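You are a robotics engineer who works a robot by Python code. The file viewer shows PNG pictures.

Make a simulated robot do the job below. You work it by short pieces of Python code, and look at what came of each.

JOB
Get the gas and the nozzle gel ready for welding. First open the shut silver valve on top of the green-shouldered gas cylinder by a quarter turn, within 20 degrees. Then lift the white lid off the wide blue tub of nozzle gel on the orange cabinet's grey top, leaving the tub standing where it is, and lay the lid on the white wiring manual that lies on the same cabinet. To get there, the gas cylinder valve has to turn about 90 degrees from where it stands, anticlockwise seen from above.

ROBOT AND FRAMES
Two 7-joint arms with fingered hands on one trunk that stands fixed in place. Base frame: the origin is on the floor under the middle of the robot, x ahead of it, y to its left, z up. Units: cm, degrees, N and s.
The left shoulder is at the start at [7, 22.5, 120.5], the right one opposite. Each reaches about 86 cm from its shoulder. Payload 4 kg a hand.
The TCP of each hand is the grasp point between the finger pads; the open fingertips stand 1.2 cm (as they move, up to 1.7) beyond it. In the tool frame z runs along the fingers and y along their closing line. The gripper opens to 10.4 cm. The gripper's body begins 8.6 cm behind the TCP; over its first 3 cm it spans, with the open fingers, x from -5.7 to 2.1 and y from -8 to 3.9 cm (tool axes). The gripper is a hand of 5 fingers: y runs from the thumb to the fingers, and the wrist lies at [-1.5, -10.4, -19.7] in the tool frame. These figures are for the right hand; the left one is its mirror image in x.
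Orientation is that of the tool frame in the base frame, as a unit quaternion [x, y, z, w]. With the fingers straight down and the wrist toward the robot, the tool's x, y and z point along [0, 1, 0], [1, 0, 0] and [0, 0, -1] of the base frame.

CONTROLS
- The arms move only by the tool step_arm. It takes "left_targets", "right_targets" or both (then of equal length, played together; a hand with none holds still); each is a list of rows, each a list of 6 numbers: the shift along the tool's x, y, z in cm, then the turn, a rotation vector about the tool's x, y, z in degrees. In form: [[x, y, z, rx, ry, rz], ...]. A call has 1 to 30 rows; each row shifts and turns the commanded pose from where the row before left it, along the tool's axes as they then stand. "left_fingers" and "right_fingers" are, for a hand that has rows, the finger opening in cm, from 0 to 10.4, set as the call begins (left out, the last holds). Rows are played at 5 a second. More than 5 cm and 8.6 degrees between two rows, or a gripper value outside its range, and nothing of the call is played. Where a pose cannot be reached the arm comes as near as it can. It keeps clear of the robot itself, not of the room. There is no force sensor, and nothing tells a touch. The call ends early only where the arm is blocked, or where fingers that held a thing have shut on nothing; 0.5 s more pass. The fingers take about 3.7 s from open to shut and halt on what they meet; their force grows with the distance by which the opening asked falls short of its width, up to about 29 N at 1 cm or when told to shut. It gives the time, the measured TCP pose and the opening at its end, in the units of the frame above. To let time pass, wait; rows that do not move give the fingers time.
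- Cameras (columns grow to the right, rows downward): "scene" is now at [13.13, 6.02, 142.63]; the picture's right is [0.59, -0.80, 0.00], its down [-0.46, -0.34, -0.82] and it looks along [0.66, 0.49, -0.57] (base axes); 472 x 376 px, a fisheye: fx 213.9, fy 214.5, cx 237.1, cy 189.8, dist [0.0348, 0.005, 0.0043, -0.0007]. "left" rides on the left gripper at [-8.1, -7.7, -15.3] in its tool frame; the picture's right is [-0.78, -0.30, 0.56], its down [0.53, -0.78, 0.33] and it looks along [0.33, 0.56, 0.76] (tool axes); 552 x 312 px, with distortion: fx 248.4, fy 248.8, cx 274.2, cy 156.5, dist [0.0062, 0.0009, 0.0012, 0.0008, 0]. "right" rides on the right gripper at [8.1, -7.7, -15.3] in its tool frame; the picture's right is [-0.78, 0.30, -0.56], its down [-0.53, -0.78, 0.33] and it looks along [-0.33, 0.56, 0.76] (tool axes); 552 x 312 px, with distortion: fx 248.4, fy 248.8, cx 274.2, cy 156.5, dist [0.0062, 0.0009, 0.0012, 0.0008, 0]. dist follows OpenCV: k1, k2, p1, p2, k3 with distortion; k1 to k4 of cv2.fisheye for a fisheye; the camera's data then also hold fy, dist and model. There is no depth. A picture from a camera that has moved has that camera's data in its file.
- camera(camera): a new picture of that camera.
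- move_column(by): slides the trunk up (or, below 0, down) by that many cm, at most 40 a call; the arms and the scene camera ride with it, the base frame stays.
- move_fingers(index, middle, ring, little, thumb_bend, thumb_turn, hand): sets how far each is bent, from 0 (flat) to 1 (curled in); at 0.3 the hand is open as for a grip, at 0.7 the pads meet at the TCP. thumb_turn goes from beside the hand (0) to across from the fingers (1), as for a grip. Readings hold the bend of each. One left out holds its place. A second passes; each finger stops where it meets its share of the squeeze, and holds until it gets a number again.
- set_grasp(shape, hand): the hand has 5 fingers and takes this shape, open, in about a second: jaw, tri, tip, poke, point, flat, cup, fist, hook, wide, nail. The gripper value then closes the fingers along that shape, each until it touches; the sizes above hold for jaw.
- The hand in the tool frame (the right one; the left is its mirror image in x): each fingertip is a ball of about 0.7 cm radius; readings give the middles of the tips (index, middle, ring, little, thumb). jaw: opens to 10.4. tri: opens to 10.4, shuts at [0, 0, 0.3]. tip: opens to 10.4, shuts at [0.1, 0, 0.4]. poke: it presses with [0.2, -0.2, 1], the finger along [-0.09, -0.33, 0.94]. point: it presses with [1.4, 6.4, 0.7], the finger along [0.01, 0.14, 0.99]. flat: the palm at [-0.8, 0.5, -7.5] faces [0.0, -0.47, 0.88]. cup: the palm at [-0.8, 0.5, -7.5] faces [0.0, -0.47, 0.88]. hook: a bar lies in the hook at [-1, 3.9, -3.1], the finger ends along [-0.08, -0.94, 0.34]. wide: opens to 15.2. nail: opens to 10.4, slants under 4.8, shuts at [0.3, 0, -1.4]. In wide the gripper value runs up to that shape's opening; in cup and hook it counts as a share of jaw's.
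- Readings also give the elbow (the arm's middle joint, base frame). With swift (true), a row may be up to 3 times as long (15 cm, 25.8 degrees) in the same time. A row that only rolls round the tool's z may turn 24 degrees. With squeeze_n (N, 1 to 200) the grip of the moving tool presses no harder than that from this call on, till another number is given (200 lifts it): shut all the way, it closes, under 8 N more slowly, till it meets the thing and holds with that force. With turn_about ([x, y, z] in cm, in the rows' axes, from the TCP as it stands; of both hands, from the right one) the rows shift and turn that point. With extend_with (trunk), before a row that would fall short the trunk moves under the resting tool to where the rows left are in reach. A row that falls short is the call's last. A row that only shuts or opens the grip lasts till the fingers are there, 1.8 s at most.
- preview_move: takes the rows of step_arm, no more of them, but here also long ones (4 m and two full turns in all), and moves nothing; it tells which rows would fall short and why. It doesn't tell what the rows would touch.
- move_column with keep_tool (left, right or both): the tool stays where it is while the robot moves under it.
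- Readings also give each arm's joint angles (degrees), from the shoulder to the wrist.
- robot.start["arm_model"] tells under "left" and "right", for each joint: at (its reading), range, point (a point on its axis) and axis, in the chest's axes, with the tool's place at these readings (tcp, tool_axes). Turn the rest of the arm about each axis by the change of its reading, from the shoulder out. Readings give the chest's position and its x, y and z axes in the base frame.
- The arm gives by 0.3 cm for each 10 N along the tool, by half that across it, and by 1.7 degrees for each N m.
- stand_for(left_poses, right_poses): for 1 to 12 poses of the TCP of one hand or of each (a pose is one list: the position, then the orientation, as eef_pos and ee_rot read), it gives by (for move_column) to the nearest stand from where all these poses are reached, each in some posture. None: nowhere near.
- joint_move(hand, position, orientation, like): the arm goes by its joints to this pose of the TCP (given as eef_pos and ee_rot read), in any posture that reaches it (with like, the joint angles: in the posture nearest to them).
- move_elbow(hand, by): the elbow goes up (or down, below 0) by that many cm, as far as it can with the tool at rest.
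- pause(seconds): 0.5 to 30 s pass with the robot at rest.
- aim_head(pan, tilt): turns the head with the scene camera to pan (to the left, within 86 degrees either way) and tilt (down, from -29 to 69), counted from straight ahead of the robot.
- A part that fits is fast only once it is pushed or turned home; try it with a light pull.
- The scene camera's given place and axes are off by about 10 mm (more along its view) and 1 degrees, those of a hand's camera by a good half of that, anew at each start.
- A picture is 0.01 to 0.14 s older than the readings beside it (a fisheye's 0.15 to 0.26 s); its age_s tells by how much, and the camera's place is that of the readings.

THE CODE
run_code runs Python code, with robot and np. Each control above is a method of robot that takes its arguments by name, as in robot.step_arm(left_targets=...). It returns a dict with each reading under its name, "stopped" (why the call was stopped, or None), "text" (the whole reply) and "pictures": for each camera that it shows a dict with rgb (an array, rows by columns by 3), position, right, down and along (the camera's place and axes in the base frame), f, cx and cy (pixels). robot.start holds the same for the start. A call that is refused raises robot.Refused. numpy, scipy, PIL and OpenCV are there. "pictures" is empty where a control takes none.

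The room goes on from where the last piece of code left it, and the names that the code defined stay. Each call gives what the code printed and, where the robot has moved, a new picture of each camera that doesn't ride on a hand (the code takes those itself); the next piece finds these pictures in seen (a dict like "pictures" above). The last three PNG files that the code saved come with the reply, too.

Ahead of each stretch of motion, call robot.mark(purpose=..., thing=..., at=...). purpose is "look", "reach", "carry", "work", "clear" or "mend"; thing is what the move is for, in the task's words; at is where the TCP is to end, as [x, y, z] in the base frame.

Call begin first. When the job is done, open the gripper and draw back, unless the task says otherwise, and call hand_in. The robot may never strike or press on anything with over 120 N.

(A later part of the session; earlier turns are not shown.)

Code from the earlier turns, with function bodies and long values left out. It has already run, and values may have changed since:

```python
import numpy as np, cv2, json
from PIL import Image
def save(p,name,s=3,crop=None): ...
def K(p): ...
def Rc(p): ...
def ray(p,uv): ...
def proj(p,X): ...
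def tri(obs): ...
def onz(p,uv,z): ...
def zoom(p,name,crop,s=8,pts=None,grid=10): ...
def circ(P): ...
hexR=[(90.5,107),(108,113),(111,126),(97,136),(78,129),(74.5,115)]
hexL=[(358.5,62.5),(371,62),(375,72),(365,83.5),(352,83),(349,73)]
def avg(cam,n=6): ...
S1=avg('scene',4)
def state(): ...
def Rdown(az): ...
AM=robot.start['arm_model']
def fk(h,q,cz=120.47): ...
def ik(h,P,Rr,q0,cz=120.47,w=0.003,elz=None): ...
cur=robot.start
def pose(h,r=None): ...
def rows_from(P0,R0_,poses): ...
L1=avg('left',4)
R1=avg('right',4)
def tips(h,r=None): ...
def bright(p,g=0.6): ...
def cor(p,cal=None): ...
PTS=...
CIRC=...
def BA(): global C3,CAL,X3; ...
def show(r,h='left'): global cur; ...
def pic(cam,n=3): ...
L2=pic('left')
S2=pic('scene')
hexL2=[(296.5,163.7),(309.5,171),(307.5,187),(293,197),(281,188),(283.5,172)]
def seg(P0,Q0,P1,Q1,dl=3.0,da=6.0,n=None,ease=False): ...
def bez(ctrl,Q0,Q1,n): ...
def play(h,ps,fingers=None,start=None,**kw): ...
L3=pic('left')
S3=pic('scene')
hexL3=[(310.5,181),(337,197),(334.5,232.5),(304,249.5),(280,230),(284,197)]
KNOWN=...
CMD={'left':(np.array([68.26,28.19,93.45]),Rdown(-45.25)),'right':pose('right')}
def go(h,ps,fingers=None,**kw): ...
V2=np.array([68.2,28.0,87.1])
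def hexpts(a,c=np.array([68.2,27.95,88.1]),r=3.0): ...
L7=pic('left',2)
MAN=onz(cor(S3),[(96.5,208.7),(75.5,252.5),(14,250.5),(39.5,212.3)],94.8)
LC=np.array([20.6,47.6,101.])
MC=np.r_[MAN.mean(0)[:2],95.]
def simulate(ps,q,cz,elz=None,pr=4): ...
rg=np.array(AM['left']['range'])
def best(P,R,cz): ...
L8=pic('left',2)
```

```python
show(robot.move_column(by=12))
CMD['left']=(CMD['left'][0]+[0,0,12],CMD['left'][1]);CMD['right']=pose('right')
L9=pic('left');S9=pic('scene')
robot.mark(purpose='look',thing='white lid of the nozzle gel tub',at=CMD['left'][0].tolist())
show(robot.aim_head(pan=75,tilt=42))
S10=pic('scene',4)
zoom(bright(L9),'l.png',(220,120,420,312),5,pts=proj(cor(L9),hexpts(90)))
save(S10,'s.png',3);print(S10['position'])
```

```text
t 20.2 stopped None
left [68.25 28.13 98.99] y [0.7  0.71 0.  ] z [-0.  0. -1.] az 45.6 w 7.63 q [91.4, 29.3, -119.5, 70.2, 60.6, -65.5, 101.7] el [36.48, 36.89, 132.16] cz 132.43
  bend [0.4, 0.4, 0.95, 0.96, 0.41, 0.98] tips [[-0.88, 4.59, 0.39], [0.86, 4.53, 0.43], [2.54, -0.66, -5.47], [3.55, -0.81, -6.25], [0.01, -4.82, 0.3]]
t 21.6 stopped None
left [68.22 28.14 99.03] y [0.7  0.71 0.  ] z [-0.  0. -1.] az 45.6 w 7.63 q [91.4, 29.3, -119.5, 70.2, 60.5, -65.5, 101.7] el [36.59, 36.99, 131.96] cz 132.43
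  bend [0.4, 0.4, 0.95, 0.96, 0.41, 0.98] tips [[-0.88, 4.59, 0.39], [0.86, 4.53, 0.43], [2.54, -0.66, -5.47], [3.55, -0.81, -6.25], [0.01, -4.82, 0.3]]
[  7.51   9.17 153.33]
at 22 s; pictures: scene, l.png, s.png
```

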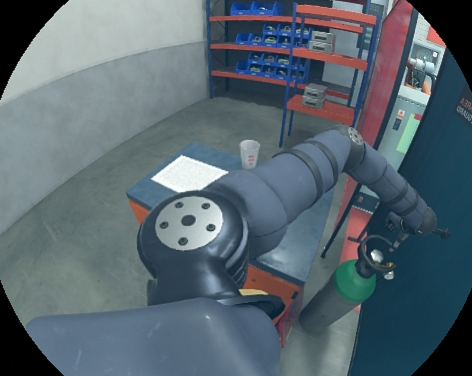

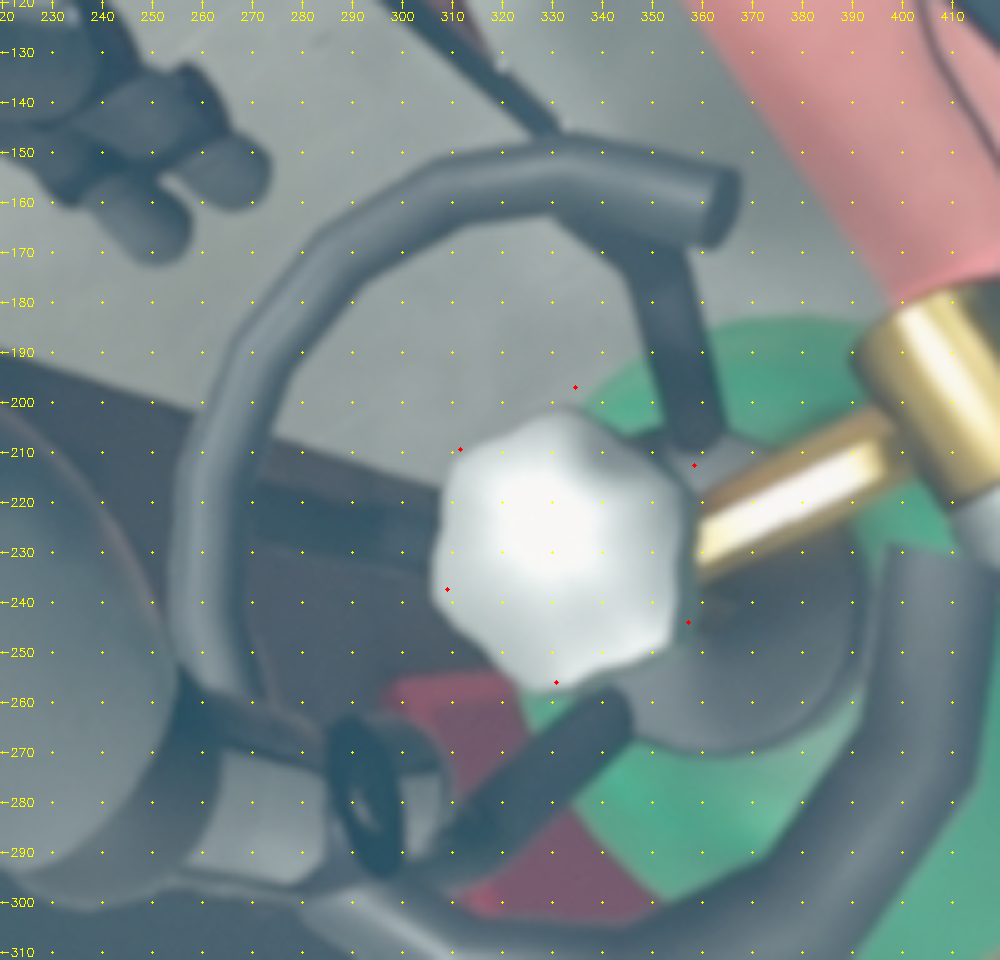

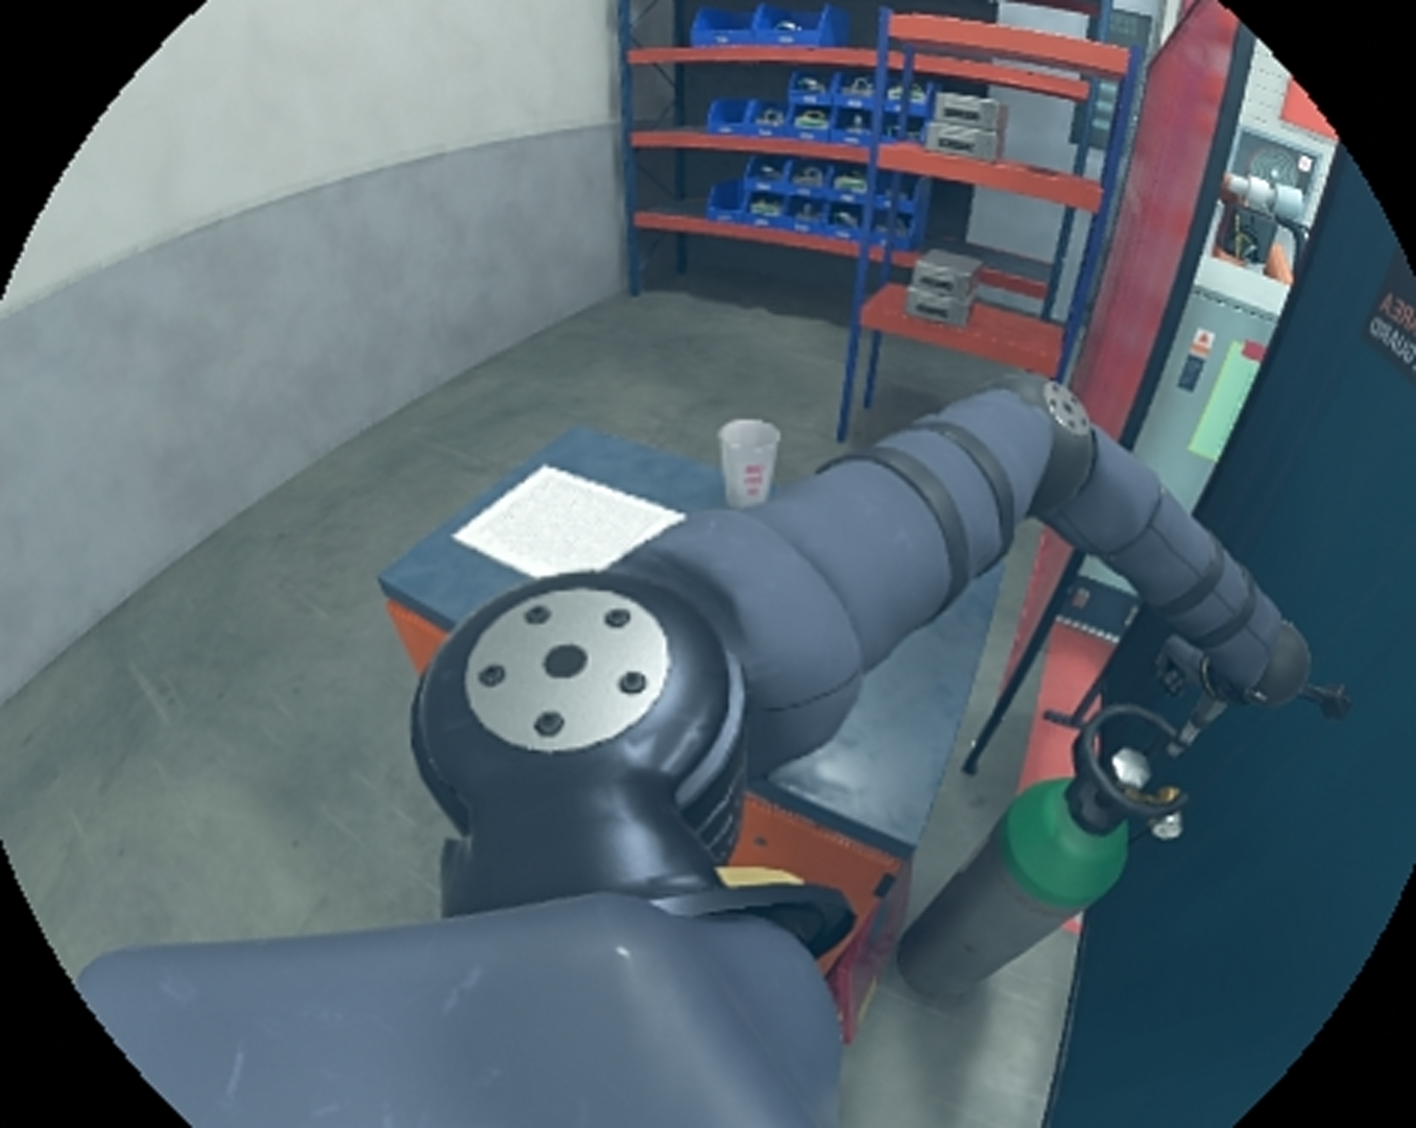

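```python
hexL9=[(332.5,200.3),(355.5,216),(353.5,248),(327,258.5),(305.5,238.5),(309,211.5)]
def hexc(p,h,z=88.1): return tuple(proj(cor(p),onz(cor(p),h,z).mean(0)))
PTS['valve']=[(L9,hexc(L9,hexL9)),(L3,hexc(L3,hexL3)),(L2,hexc(L2,hexL2)),(L1,hexc(L1,hexL)),(R1,hexc(R1,hexR)),(S1,(275.3,221.3)),(S10,(376.5,255.3))]
for i in range(6):PTS.pop('h%d'%i,None)
PTS['endA'].append((L9,(363.5,161)))
CIRC['ring'][1].append((L9,[(361,160.5),(331,154.5),(309,158),(288,171),(272,191),(262.5,214),(260.5,238),(264,255),(405,235),(403,270),(383,298)]))
PTS['man0']=[(S1,(96.5,208.7)),(S10,(228.5,172))];PTS['man2']=[(S3,(14,250.5)),(S10,(150.7,179))];PTS['man3']=[(S3,(39.5,212.3)),(S10,(181.5,154.7))]
PTS['cabcorner']=[(S1,(213,281)),(L1,(486,201)),(S10,(304.7,282))]
BA()
P=onz(cor(L9),hexL9,X3['valve'][2]);c=P.mean(0);a=np.degrees(np.arctan2(*(P-c)[:,1::-1].T));print('lobes',a,'turn',60+np.mean((a-44.8)%60))
LC=C3['lid'][:3].copy()
P0,Q0=CMD['left'];T=np.r_[LC[:2],113.0]
ps=bez([P0,P0+[-8,2,12],T+[15,-1,1],T],Q0,Rdown(-25),22)
print(robot.preview_move(left_targets=rows_from(P0,Q0,ps+[(LC-[0,0,2],Rdown(-25)),(LC+[0,0,5],Rdown(-25)),((LC+MC)/2+[0,0,8],Rdown(20)),(MC+[0,0,6],Rdown(65)),(MC-[0,0,1],Rdown(65))]))['text'])
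```

```text
{'s': array([ 0.22,  0.22,  1.26,  0.64, -0.58, -0.04]), 'l': array([ 0.  , -0.31,  0.42,  0.19, -0.35, -0.35]), 'r': array([-0.  , -0.3 , -0.03, -0.1 ,  0.4 ,  0.32])} rms 0.6 max 2.46
endA [75.19 25.83 90.52] [0.11 0.08 0.23]
endB [70.29 20.73 90.7 ] [0.19 0.09 0.27]
regtip [48.66 55.89 97.47] [0.51 0.57 0.86]
regnut [47.23 58.27 96.71] [0.51 0.65 0.92]
regtip2 [35.21 69.76 96.74] [0.29 1.04 1.06]
valve [67.88 27.86 88.33] [0.07 0.05 0.18]
man0 [26.82 89.02 89.48] [0.94 4.68 3.32]
man2 [-9.04 83.27 97.34] [0.82 2.93 1.95]
man3 [ 5.32 97.42 97.57] [0.43 3.94 2.2 ]
cabcorner [33.26 27.28 94.59] [0.12 0.11 0.36]
ring [67.92 27.81 90.54  7.46] [0.05 0.04 0.14 0.04]
lid [ 20.49  47.42 101.68   7.77] [0.12 0.28 0.41 0.1 ]
lobes [  12.37  -46.63 -107.35 -166.58  131.49   73.36] turn 87.97639711274279
every row is in reach
left fingertips at the last pose, as now bent (base frame): [[10.8, 88.5, 93.9], [9.2, 89.3, 93.9], [5.5, 85.1, 99.8], [4.5, 85.5, 100.5], [6.0, 80.4, 93.9]]
at 22 s; pictures: scene
```

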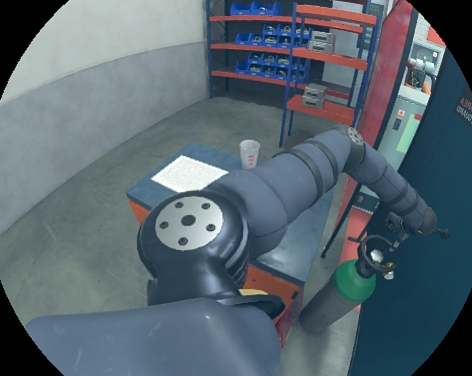

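```python
PTS.pop('man0')
robot.mark(purpose='reach',thing='white lid of the nozzle gel tub',at=[20.5,47.4,100.0])
show(robot.set_grasp(shape='wide',hand='left'))
print(np.abs(np.array(rows_from(P0,Q0,ps))).max(0))
r=go('left',ps,fingers=15.2)
L11=pic('left',4);S11=pic('scene',4)
def circle(c,r,n=24): return [np.array(c[:3])+r*np.array([np.cos(t),np.sin(t),0]) for t in np.linspace(0,2*np.pi,n,endpoint=False)]
save(L11,'l0.png',2)
zoom(L11,'l.png',(220,110,460,312),5,pts=proj(cor(L11),circle(C3['lid'],C3['lid'][3])+list(tips('left'))))
save(S11,'s.png',3)
```

```text
t 22.5 stopped None
left [68.23 28.13 99.04] y [0.7  0.71 0.  ] z [-0.  0. -1.] az 45.6 w 14.98 q [91.4, 29.3, -119.5, 70.2, 60.5, -65.5, 101.7] el [36.59, 36.99, 131.96] cz 132.43
  bend [0.15, 0.17, 0.2, 0.11, 0.0, 1.0] tips [[-0.59, 8.11, -1.33], [1.02, 8.18, -1.22], [2.81, 7.33, -1.24], [4.66, 7.03, -2.9], [0.14, -8.26, -1.29]]
[2.39 3.07 1.24 0.   0.   4.12]
t 27.4 stopped None
left [ 20.56  47.37 113.11] y [ 0.91 -0.43  0.01] z [ 0.01  0.   -1.  ] az -25.2 w 15.14 q [116.6, 143.5, -93.7, 129.5, 103.9, -83.1, -37.1] el [-15.59, 43.53, 121.33] cz 132.47
  bend [0.14, 0.16, 0.13, 0.0, 0.0, 1.0] tips [[-0.61, 8.2, -1.39], [1.08, 8.32, -1.34], [2.76, 8.3, -1.72], [4.63, 7.77, -3.77], [0.0, -8.3, -1.5]]
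at 27 s; pictures: scene, l0.png, l.png, s.png
```

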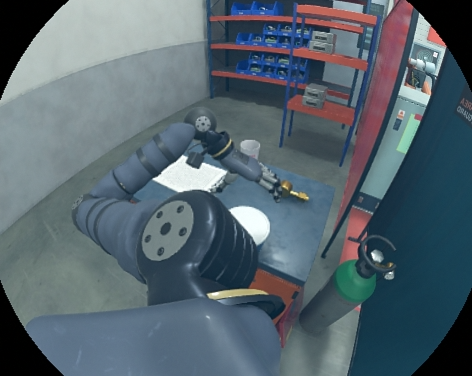

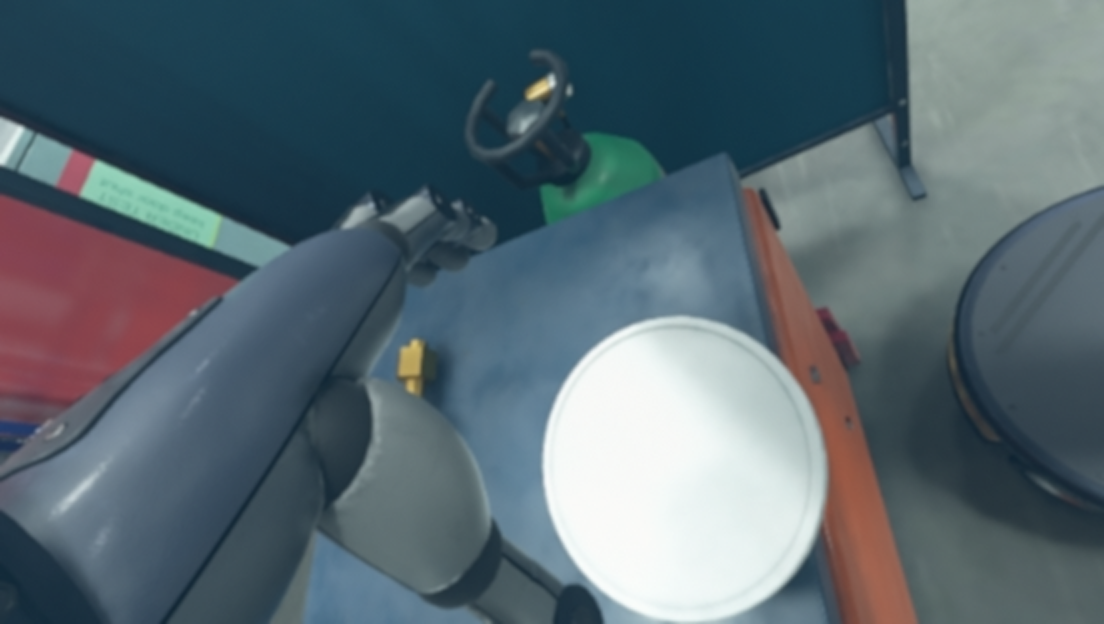

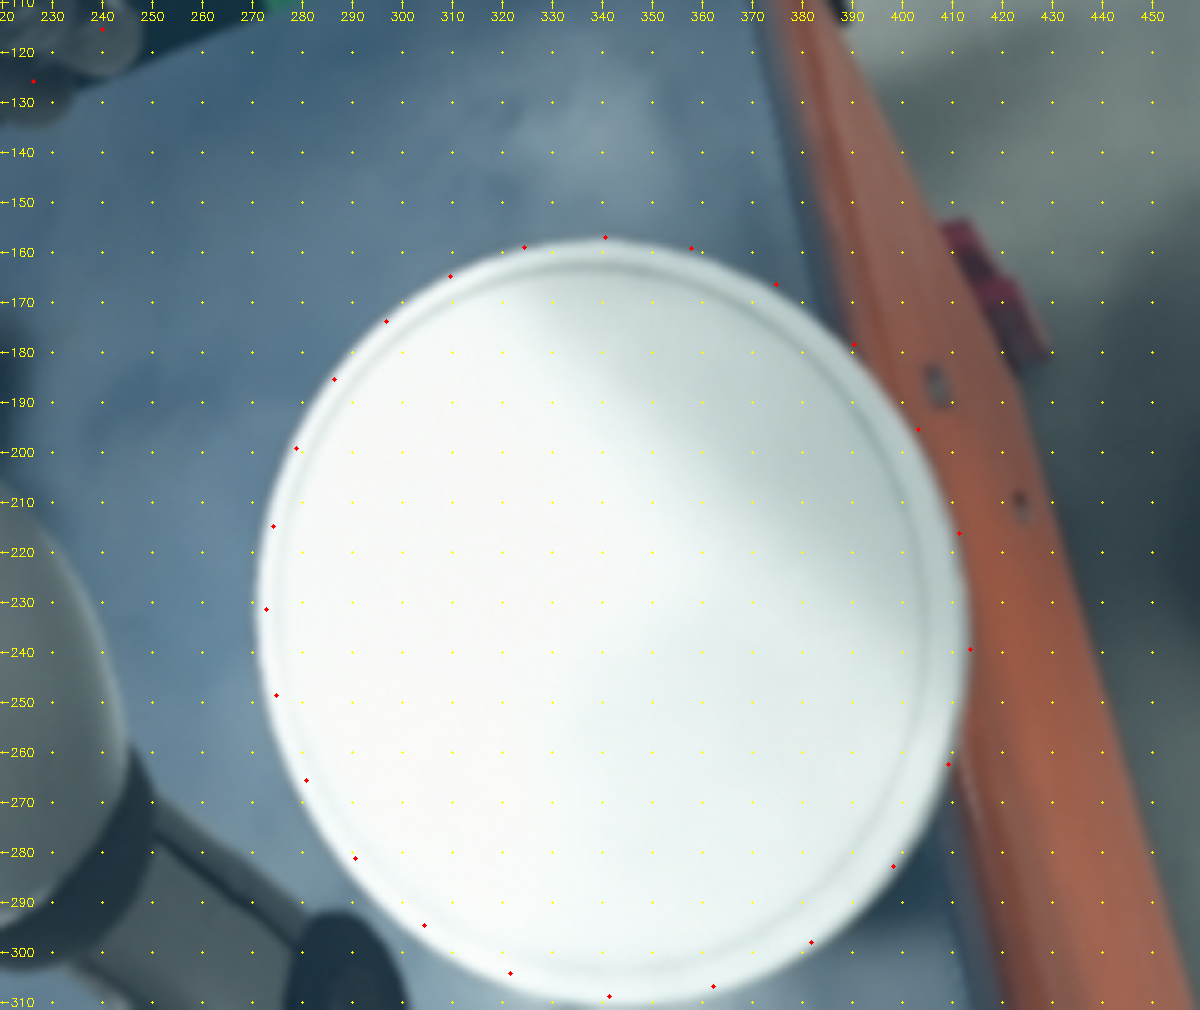

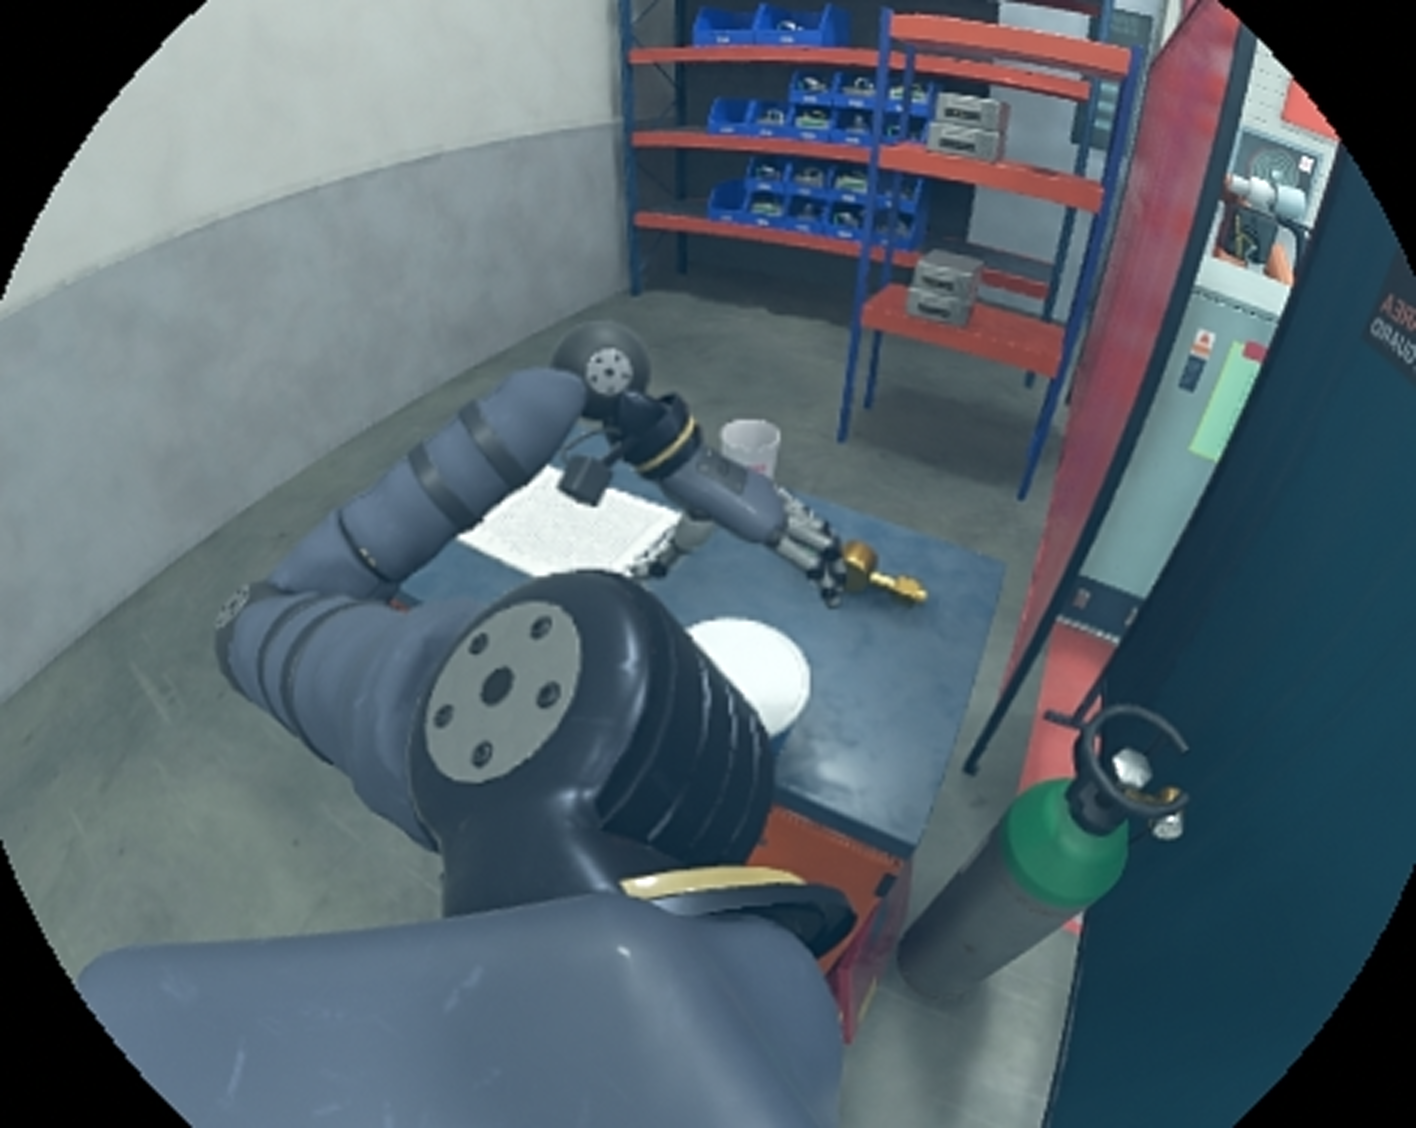

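```python
from scipy.ndimage import map_coordinates
def edges(p,c,angs,ch=2,span=5,lin=2.2):
    im=(p['f32'][:,:,ch]/255.)**lin;out=[];pc=cor(p);cen=proj(pc,c[:3])
    for a in np.radians(angs):
        f=lambda a:proj(pc,c[:3]+c[3]*np.array([np.cos(a),np.sin(a),0]))
        u=f(a);t=f(a+.01)-f(a-.01);n=np.array([t[1],-t[0]]);n/=np.linalg.norm(n)
        if n@(u-cen)<0:n=-n
        s=np.linspace(-span,span,20*span+1);uv=u+s[:,None]*n
        if uv[:,1].max()>im.shape[0]-1:continue
        v=map_coordinates(im,[uv[:,1],uv[:,0]],order=3);g=-np.gradient(v);k=g.argmax()
        w=np.clip(g-0.5*g[k],0,None)*(abs(s-s[k])<2);out.append(tuple(u+n*(w@s/w.sum())))
    return out
c=C3['lid']
eL=edges(L11,c,np.arange(-110,150,12),lin=1.5);eS=edges(S1,c,np.arange(-10,171,12),ch=0,span=3,lin=1.5);eS2=edges(S11,c,np.arange(-15,105,12),ch=0,span=3,lin=1.5);eL1=edges(L1,c,np.arange(-35,10,7),ch=0,lin=1.5)
CIRC['lid']=(list(c),[(L11,eL),(S1,eS),(S11,eS2),(L1,eL1)])
zoom(bright(S11),'s.png',(190,140,320,260),9,pts=list(proj(cor(S11),tips('left')))+eS2)
zoom(bright(L11),'l.png',(170,10,400,210),5,pts=list(proj(cor(L11),[X3[n] for n in ('endA','endB','cabcorner','regtip','regnut')]+list(tips('left'))))+eL)
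BA()
for z in (101,101.5,102,102.5,103):print(z,circ(onz(cor(L11),eL,z)),circ(onz(cor(S1),eS,z)))
```

```text
{'s': array([ 0.3 ,  0.19,  1.39,  0.61, -0.54, -0.2 ]), 'l': array([ 0.02, -0.28,  0.48,  0.13, -0.33, -0.38]), 'r': array([-0.01, -0.31,  0.01, -0.11,  0.41,  0.31])} rms 0.54 max 2.67
endA [75.17 25.83 90.56] [0.11 0.08 0.22]
endB [70.28 20.74 90.71] [0.18 0.09 0.27]
regtip [48.57 55.74 97.73] [0.49 0.54 0.82]
regnut [47.13 58.08 97.02] [0.48 0.61 0.87]
regtip2 [35.18 69.3  97.23] [0.27 0.93 0.95]
valve [67.88 27.87 88.34] [0.07 0.05 0.18]
man2 [-8.86 83.3  97.56] [0.78 2.85 1.85]
man3 [ 5.5  97.16 97.93] [0.39 3.78 2.07]
cabcorner [33.27 27.34 94.68] [0.11 0.11 0.34]
ring [67.92 27.81 90.56  7.45] [0.05 0.04 0.13 0.04]
lid [ 20.54  47.62 101.79   7.77] [0.08 0.05 0.15 0.05]
101 (array([20.84, 47.77]), np.float64(8.02), np.float64(0.01)) (array([20.71, 48.47]), np.float64(7.9), np.float64(0.06))
101.5 (array([20.65, 47.68]), np.float64(7.87), np.float64(0.01)) (array([20.63, 47.95]), np.float64(7.8), np.float64(0.06))
102 (array([20.45, 47.59]), np.float64(7.72), np.float64(0.01)) (array([20.55, 47.44]), np.float64(7.7), np.float64(0.06))
102.5 (array([20.26, 47.51]), np.float64(7.57), np.float64(0.01)) (array([20.47, 46.92]), np.float64(7.61), np.float64(0.06))
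103 (array([20.06, 47.42]), np.float64(7.43), np.float64(0.01)) (array([20.39, 46.4 ]), np.float64(7.51), np.float64(0.06))
at 27 s; pictures: s.png, l.png
```

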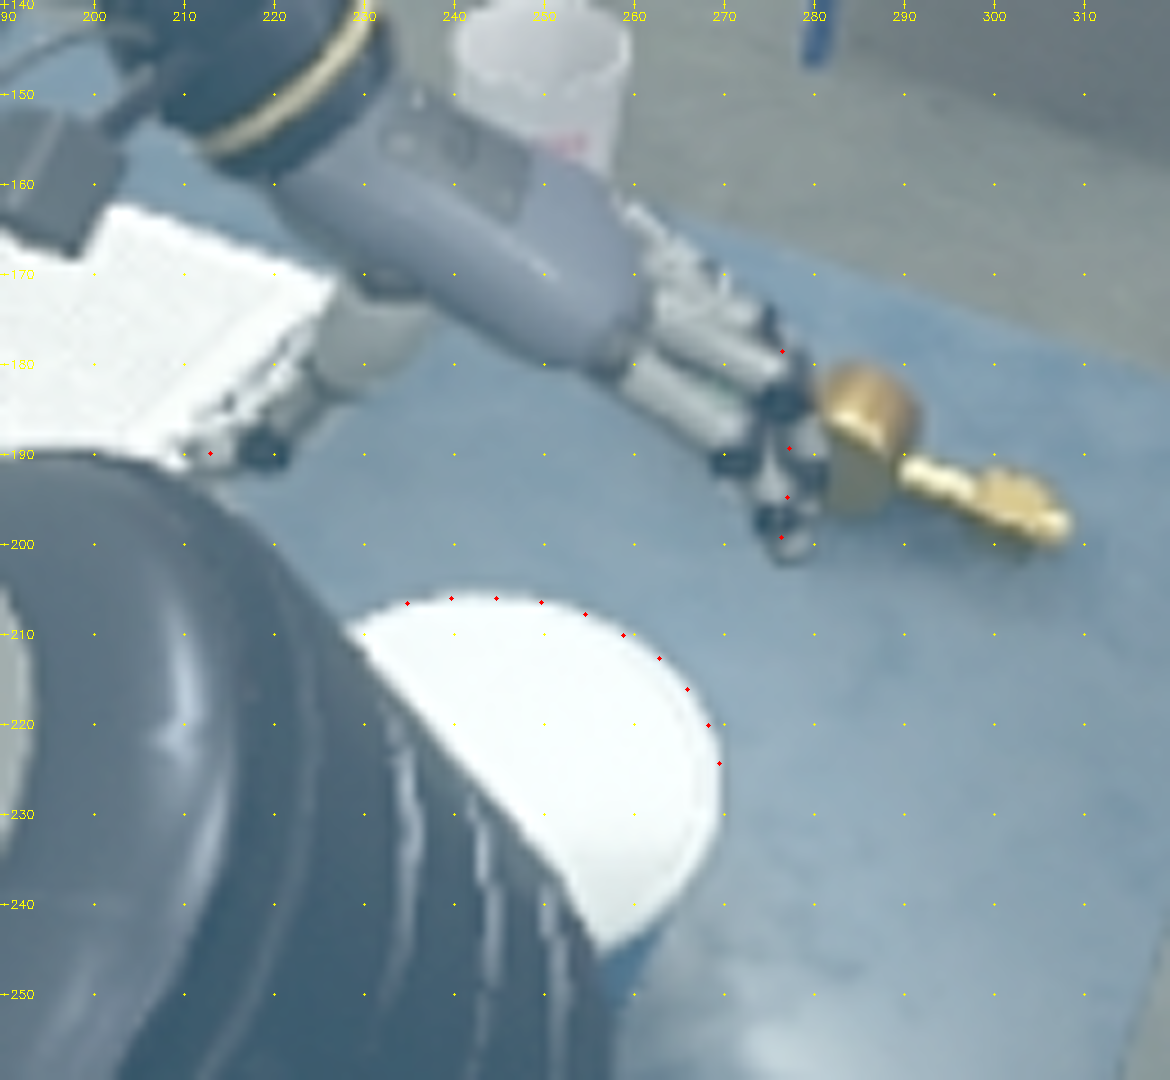

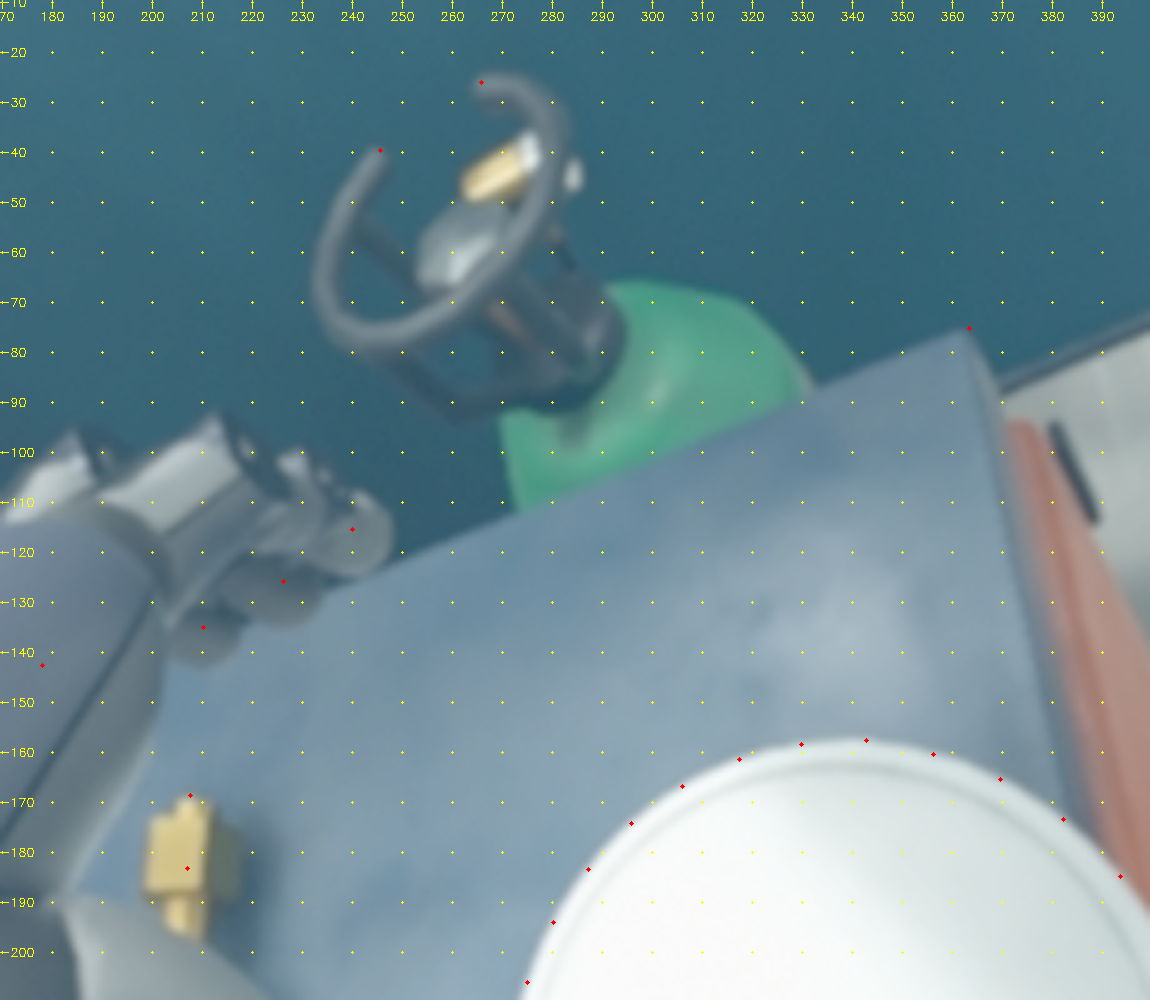

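```python
PTS['endA'].append((L11,(245.3,40.3)));PTS['endB'].append((L11,(265,27)));PTS['cabcorner'].append((L11,(362.7,75.5)))
PTS['regtip']+=[(L11,(208.5,169.5)),(S11,(308.7,198.3))];PTS['regnut']+=[(L11,(207.5,181.5)),(S11,(302,196))]
T11=tips('left');KNOWN+=[(L11,(240.5,116.5),T11[0],2),(L11,(226.5,127),T11[1],2),(L11,(210,135.5),T11[2],2),(S11,(277,199.5),T11[0],1)]
BA()
c=C3['lid']
tb=[(110,287),(116,289.5),(122,290),(129,289.3),(135,287.3),(141,283.5),(146,278),(149.5,271)]
print('tub bottom',circ(onz(cor(S1),tb,94.7)),np.linalg.norm(onz(cor(S1),tb,94.7)[:,:2]-c[:2],axis=1))
def tool_plane(p,uv,h='left',x=0):
    P,R=pose(h,p['r']);pc=cor(p);o=R.inv().apply(pc['position']-P);d=R.inv().apply(ray(pc,uv));return o+d*(x-o[0])/d[0]
for n,uv in (('tip',(211.5,189.7)),('IP',(218.5,188.5)),('MCP',(226,181.5))):print(n,tool_plane(S11,uv))
for n,uv in (('IP',(283,308)),('MCP',(229,284))):print(n,tool_plane(L11,uv))
for n,uv in (('tip',(277,199.5)),('DIP',(276,196.5)),('PIP',(271.5,189.5)),('MCP',(257,178))):print(n,tool_plane(S11,uv,x=-0.7))
Sm=dict(S1);Sm['rgb']=((S1['f32']*4+S2['f32']*3)/7).round().astype(np.uint8)
zoom(bright(Sm,0.7),'s.png',(85,225,160,300),14,pts=proj(cor(S1),circle(c,c[3],36)+circle(c[:3]-[0,0,1],c[3],36)[18:]+circle([c[0],c[1],94.7],7.2,36)[18:]),grid=0)
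zoom(bright(Sm,0.7),'s2.png',(85,225,160,300),14)
```

```text
{'s': array([ 0.26,  0.18,  1.42,  0.59, -0.57, -0.19]), 'l': array([ 0.02, -0.27,  0.43,  0.05, -0.29, -0.48]), 'r': array([-0.01, -0.31, -0.01, -0.11,  0.41,  0.29])} rms 0.54 max 2.74
endA [75.16 25.81 90.62] [0.1  0.08 0.19]
endB [70.26 20.74 90.76] [0.17 0.09 0.23]
regtip [48.95 56.04 97.15] [0.27 0.21 0.34]
regnut [47.06 57.82 97.21] [0.26 0.23 0.34]
regtip2 [35.28 69.51 97.1 ] [0.26 0.93 0.94]
valve [67.88 27.86 88.4 ] [0.07 0.05 0.17]
man2 [-8.89 83.56 97.4 ] [0.79 2.85 1.85]
man3 [ 5.51 97.48 97.76] [0.39 3.78 2.07]
cabcorner [33.26 27.37 94.7 ] [0.11 0.09 0.22]
ring [67.91 27.81 90.62  7.45] [0.04 0.04 0.11 0.04]
lid [ 20.56  47.62 101.83   7.77] [0.07 0.05 0.13 0.05]
tub bottom (array([20.61, 48.1 ]), np.float64(7.02), np.float64(0.06)) [6.94 6.73 6.55 6.54 6.59 6.61 6.59 6.61]
tip [ 0.   -8.64 -1.66]
IP [ 0.   -6.71 -2.37]
MCP [ 0.   -4.64 -5.01]
IP [ 0.   -6.44 -2.41]
MCP [ 0.   -5.05 -6.03]
tip [-0.7   8.35 -1.51]
DIP [-0.7   7.98 -2.5 ]
PIP [-0.7   6.62 -4.65]
MCP [-0.7   2.93 -7.73]
at 27 s; pictures: s.png, s2.png
```

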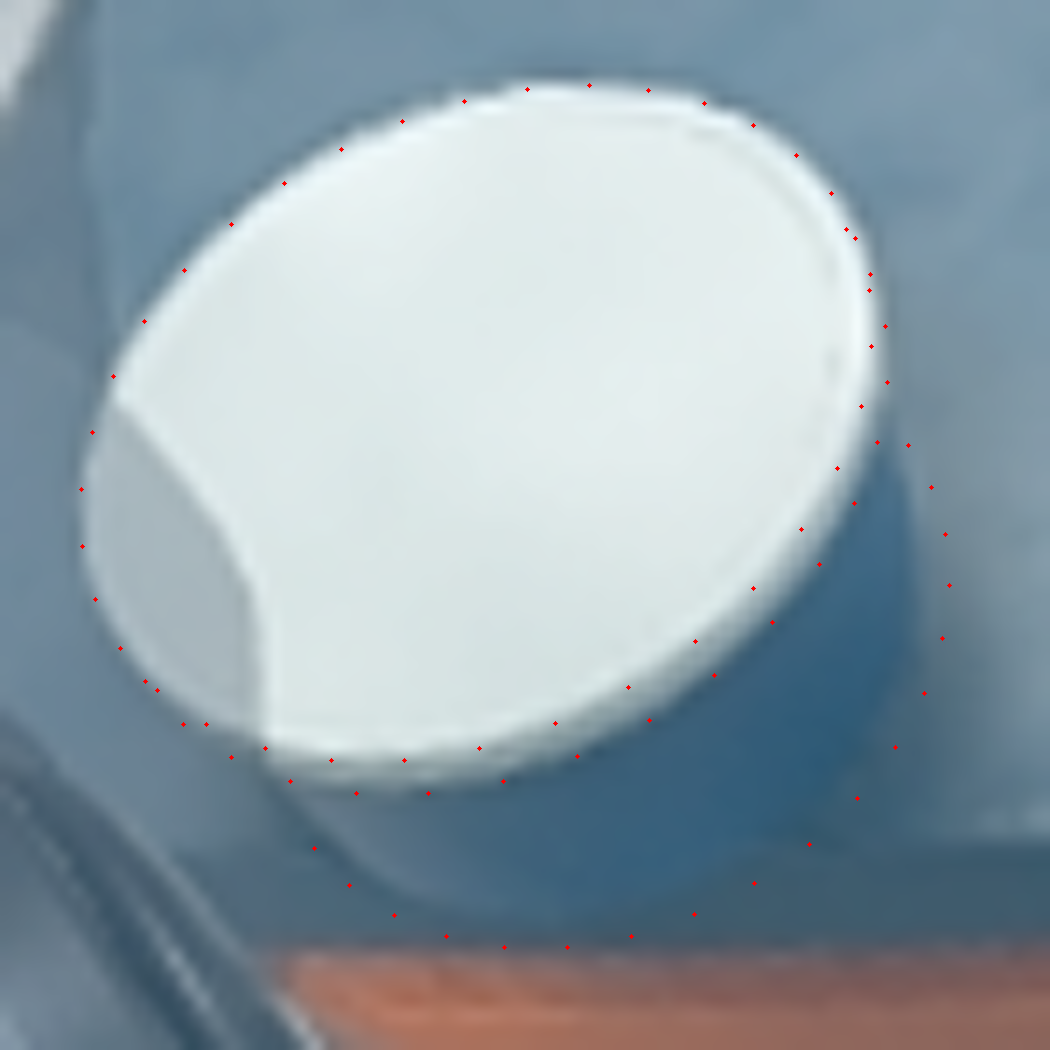

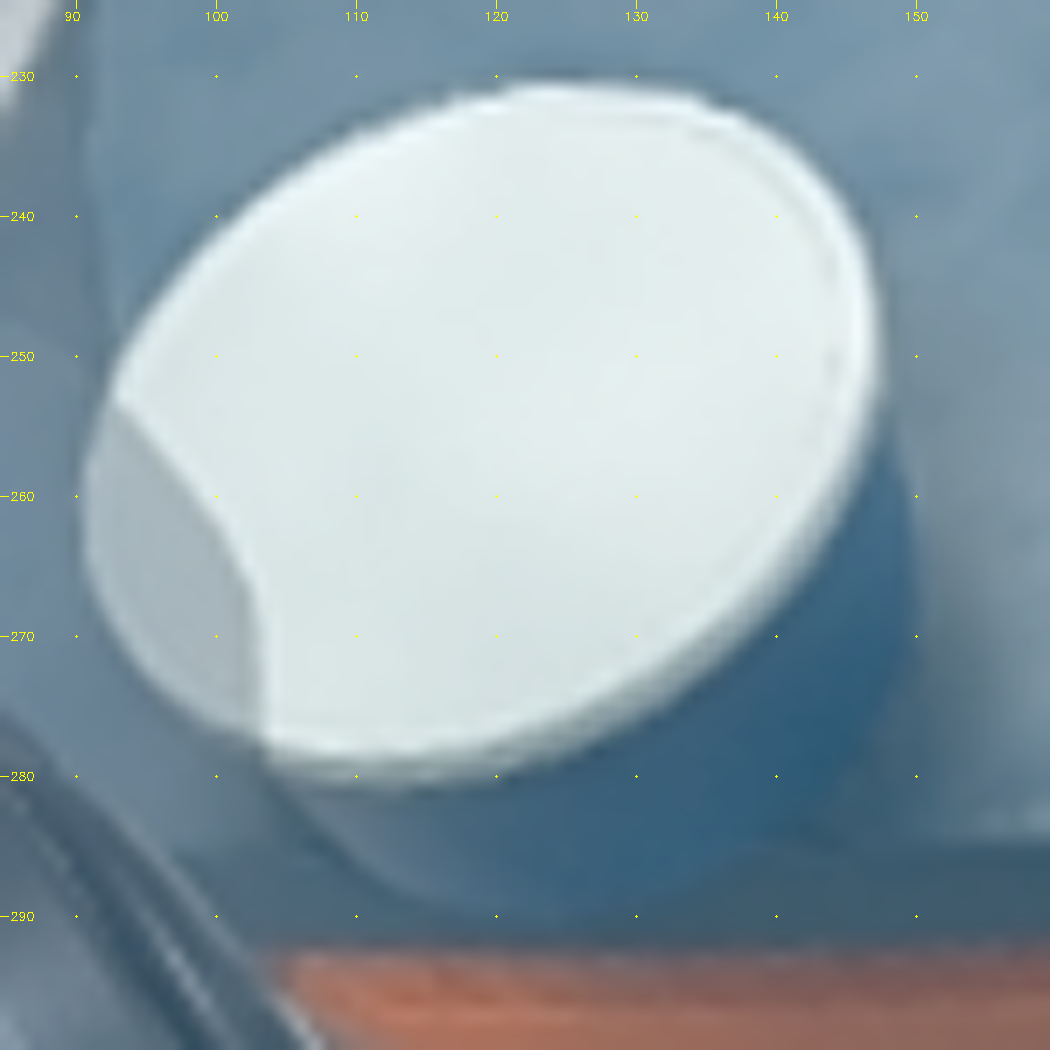

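```python
def axisdist(p,uv,c):
    pc=cor(p);d=ray(pc,uv);o=pc['position'];t=(c[:2]-o[:2])@d[:2]/(d[:2]@d[:2]);X=o+t*d;return np.linalg.norm(X[:2]-c[:2]).round(2),X[2].round(2)
F=(S1['f32']*4+S2['f32']*3)/7
for uv in [(110,287),(107,284),(103.5,280.5),(102,279),(150,268),(149.6,263),(148.8,259),(148,255),(147.6,252)]:print(uv,axisdist(S1,uv,c))
q=dict(S1);q['rgb']=np.clip((F-[20,50,70])*3.2,0,255).astype(np.uint8)
zoom(q,'s.png',(90,240,160,300),14)
for n,uv in (('tip',(135,179)),('IP',(135.5,169)),('MCP',(136.5,152)),('CMC',(141,128))):print(n,tool_plane(dict(S1,r=robot.start),uv))
for n,uv in (('tip',(223.7,184.3)),('IP',(226,178.5)),('MCP',(230,168)),('CMC',(236,153)),('ftip',(267.5,183)),('DIP',(267,179.5)),('PIP',(265,172)),('MCP',(259,157))):print(n,tool_plane(S2,uv))
ims=[]
for p in (L11,L1,L3,L7):
    ims.append(cv2.resize(bright(p)['rgb'][80:312,140:330],None,fx=2,fy=2,interpolation=cv2.INTER_CUBIC))
Image.fromarray(np.hstack(ims)).save('l.png')
zoom(bright(R1),'r.png',(220,100,400,312),5,pts=proj(cor(R1),tips('right',robot.start)))
```

```text
(110, 287) (np.float64(6.86), np.float64(93.43))
(107, 284) (np.float64(7.0), np.float64(95.14))
(103.5, 280.5) (np.float64(7.16), np.float64(97.05))
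(102, 279) (np.float64(7.23), np.float64(97.85))
(150, 268) (np.float64(5.86), np.float64(91.01))
(149.6, 263) (np.float64(6.39), np.float64(93.19))
(148.8, 259) (np.float64(6.66), np.float64(94.93))
(148, 255) (np.float64(6.92), np.float64(96.6))
(147.6, 252) (np.float64(7.16), np.float64(97.8))
tip [ 0.   -5.9   0.35]
IP [ 0.   -5.21 -1.62]
MCP [ 0.   -4.11 -4.86]
CMC [ 0.   -2.1  -9.07]
tip [ 0.   -6.12  0.11]
IP [ 0.   -5.45 -1.65]
MCP [ 0.   -4.33 -4.71]
CMC [ 0.   -2.76 -8.82]
ftip [0.   6.09 0.94]
DIP [ 0.    5.85 -0.23]
PIP [ 0.    5.1  -2.68]
MCP [ 0.    3.18 -7.29]
at 27 s; pictures: s.png, l.png, r.png
```

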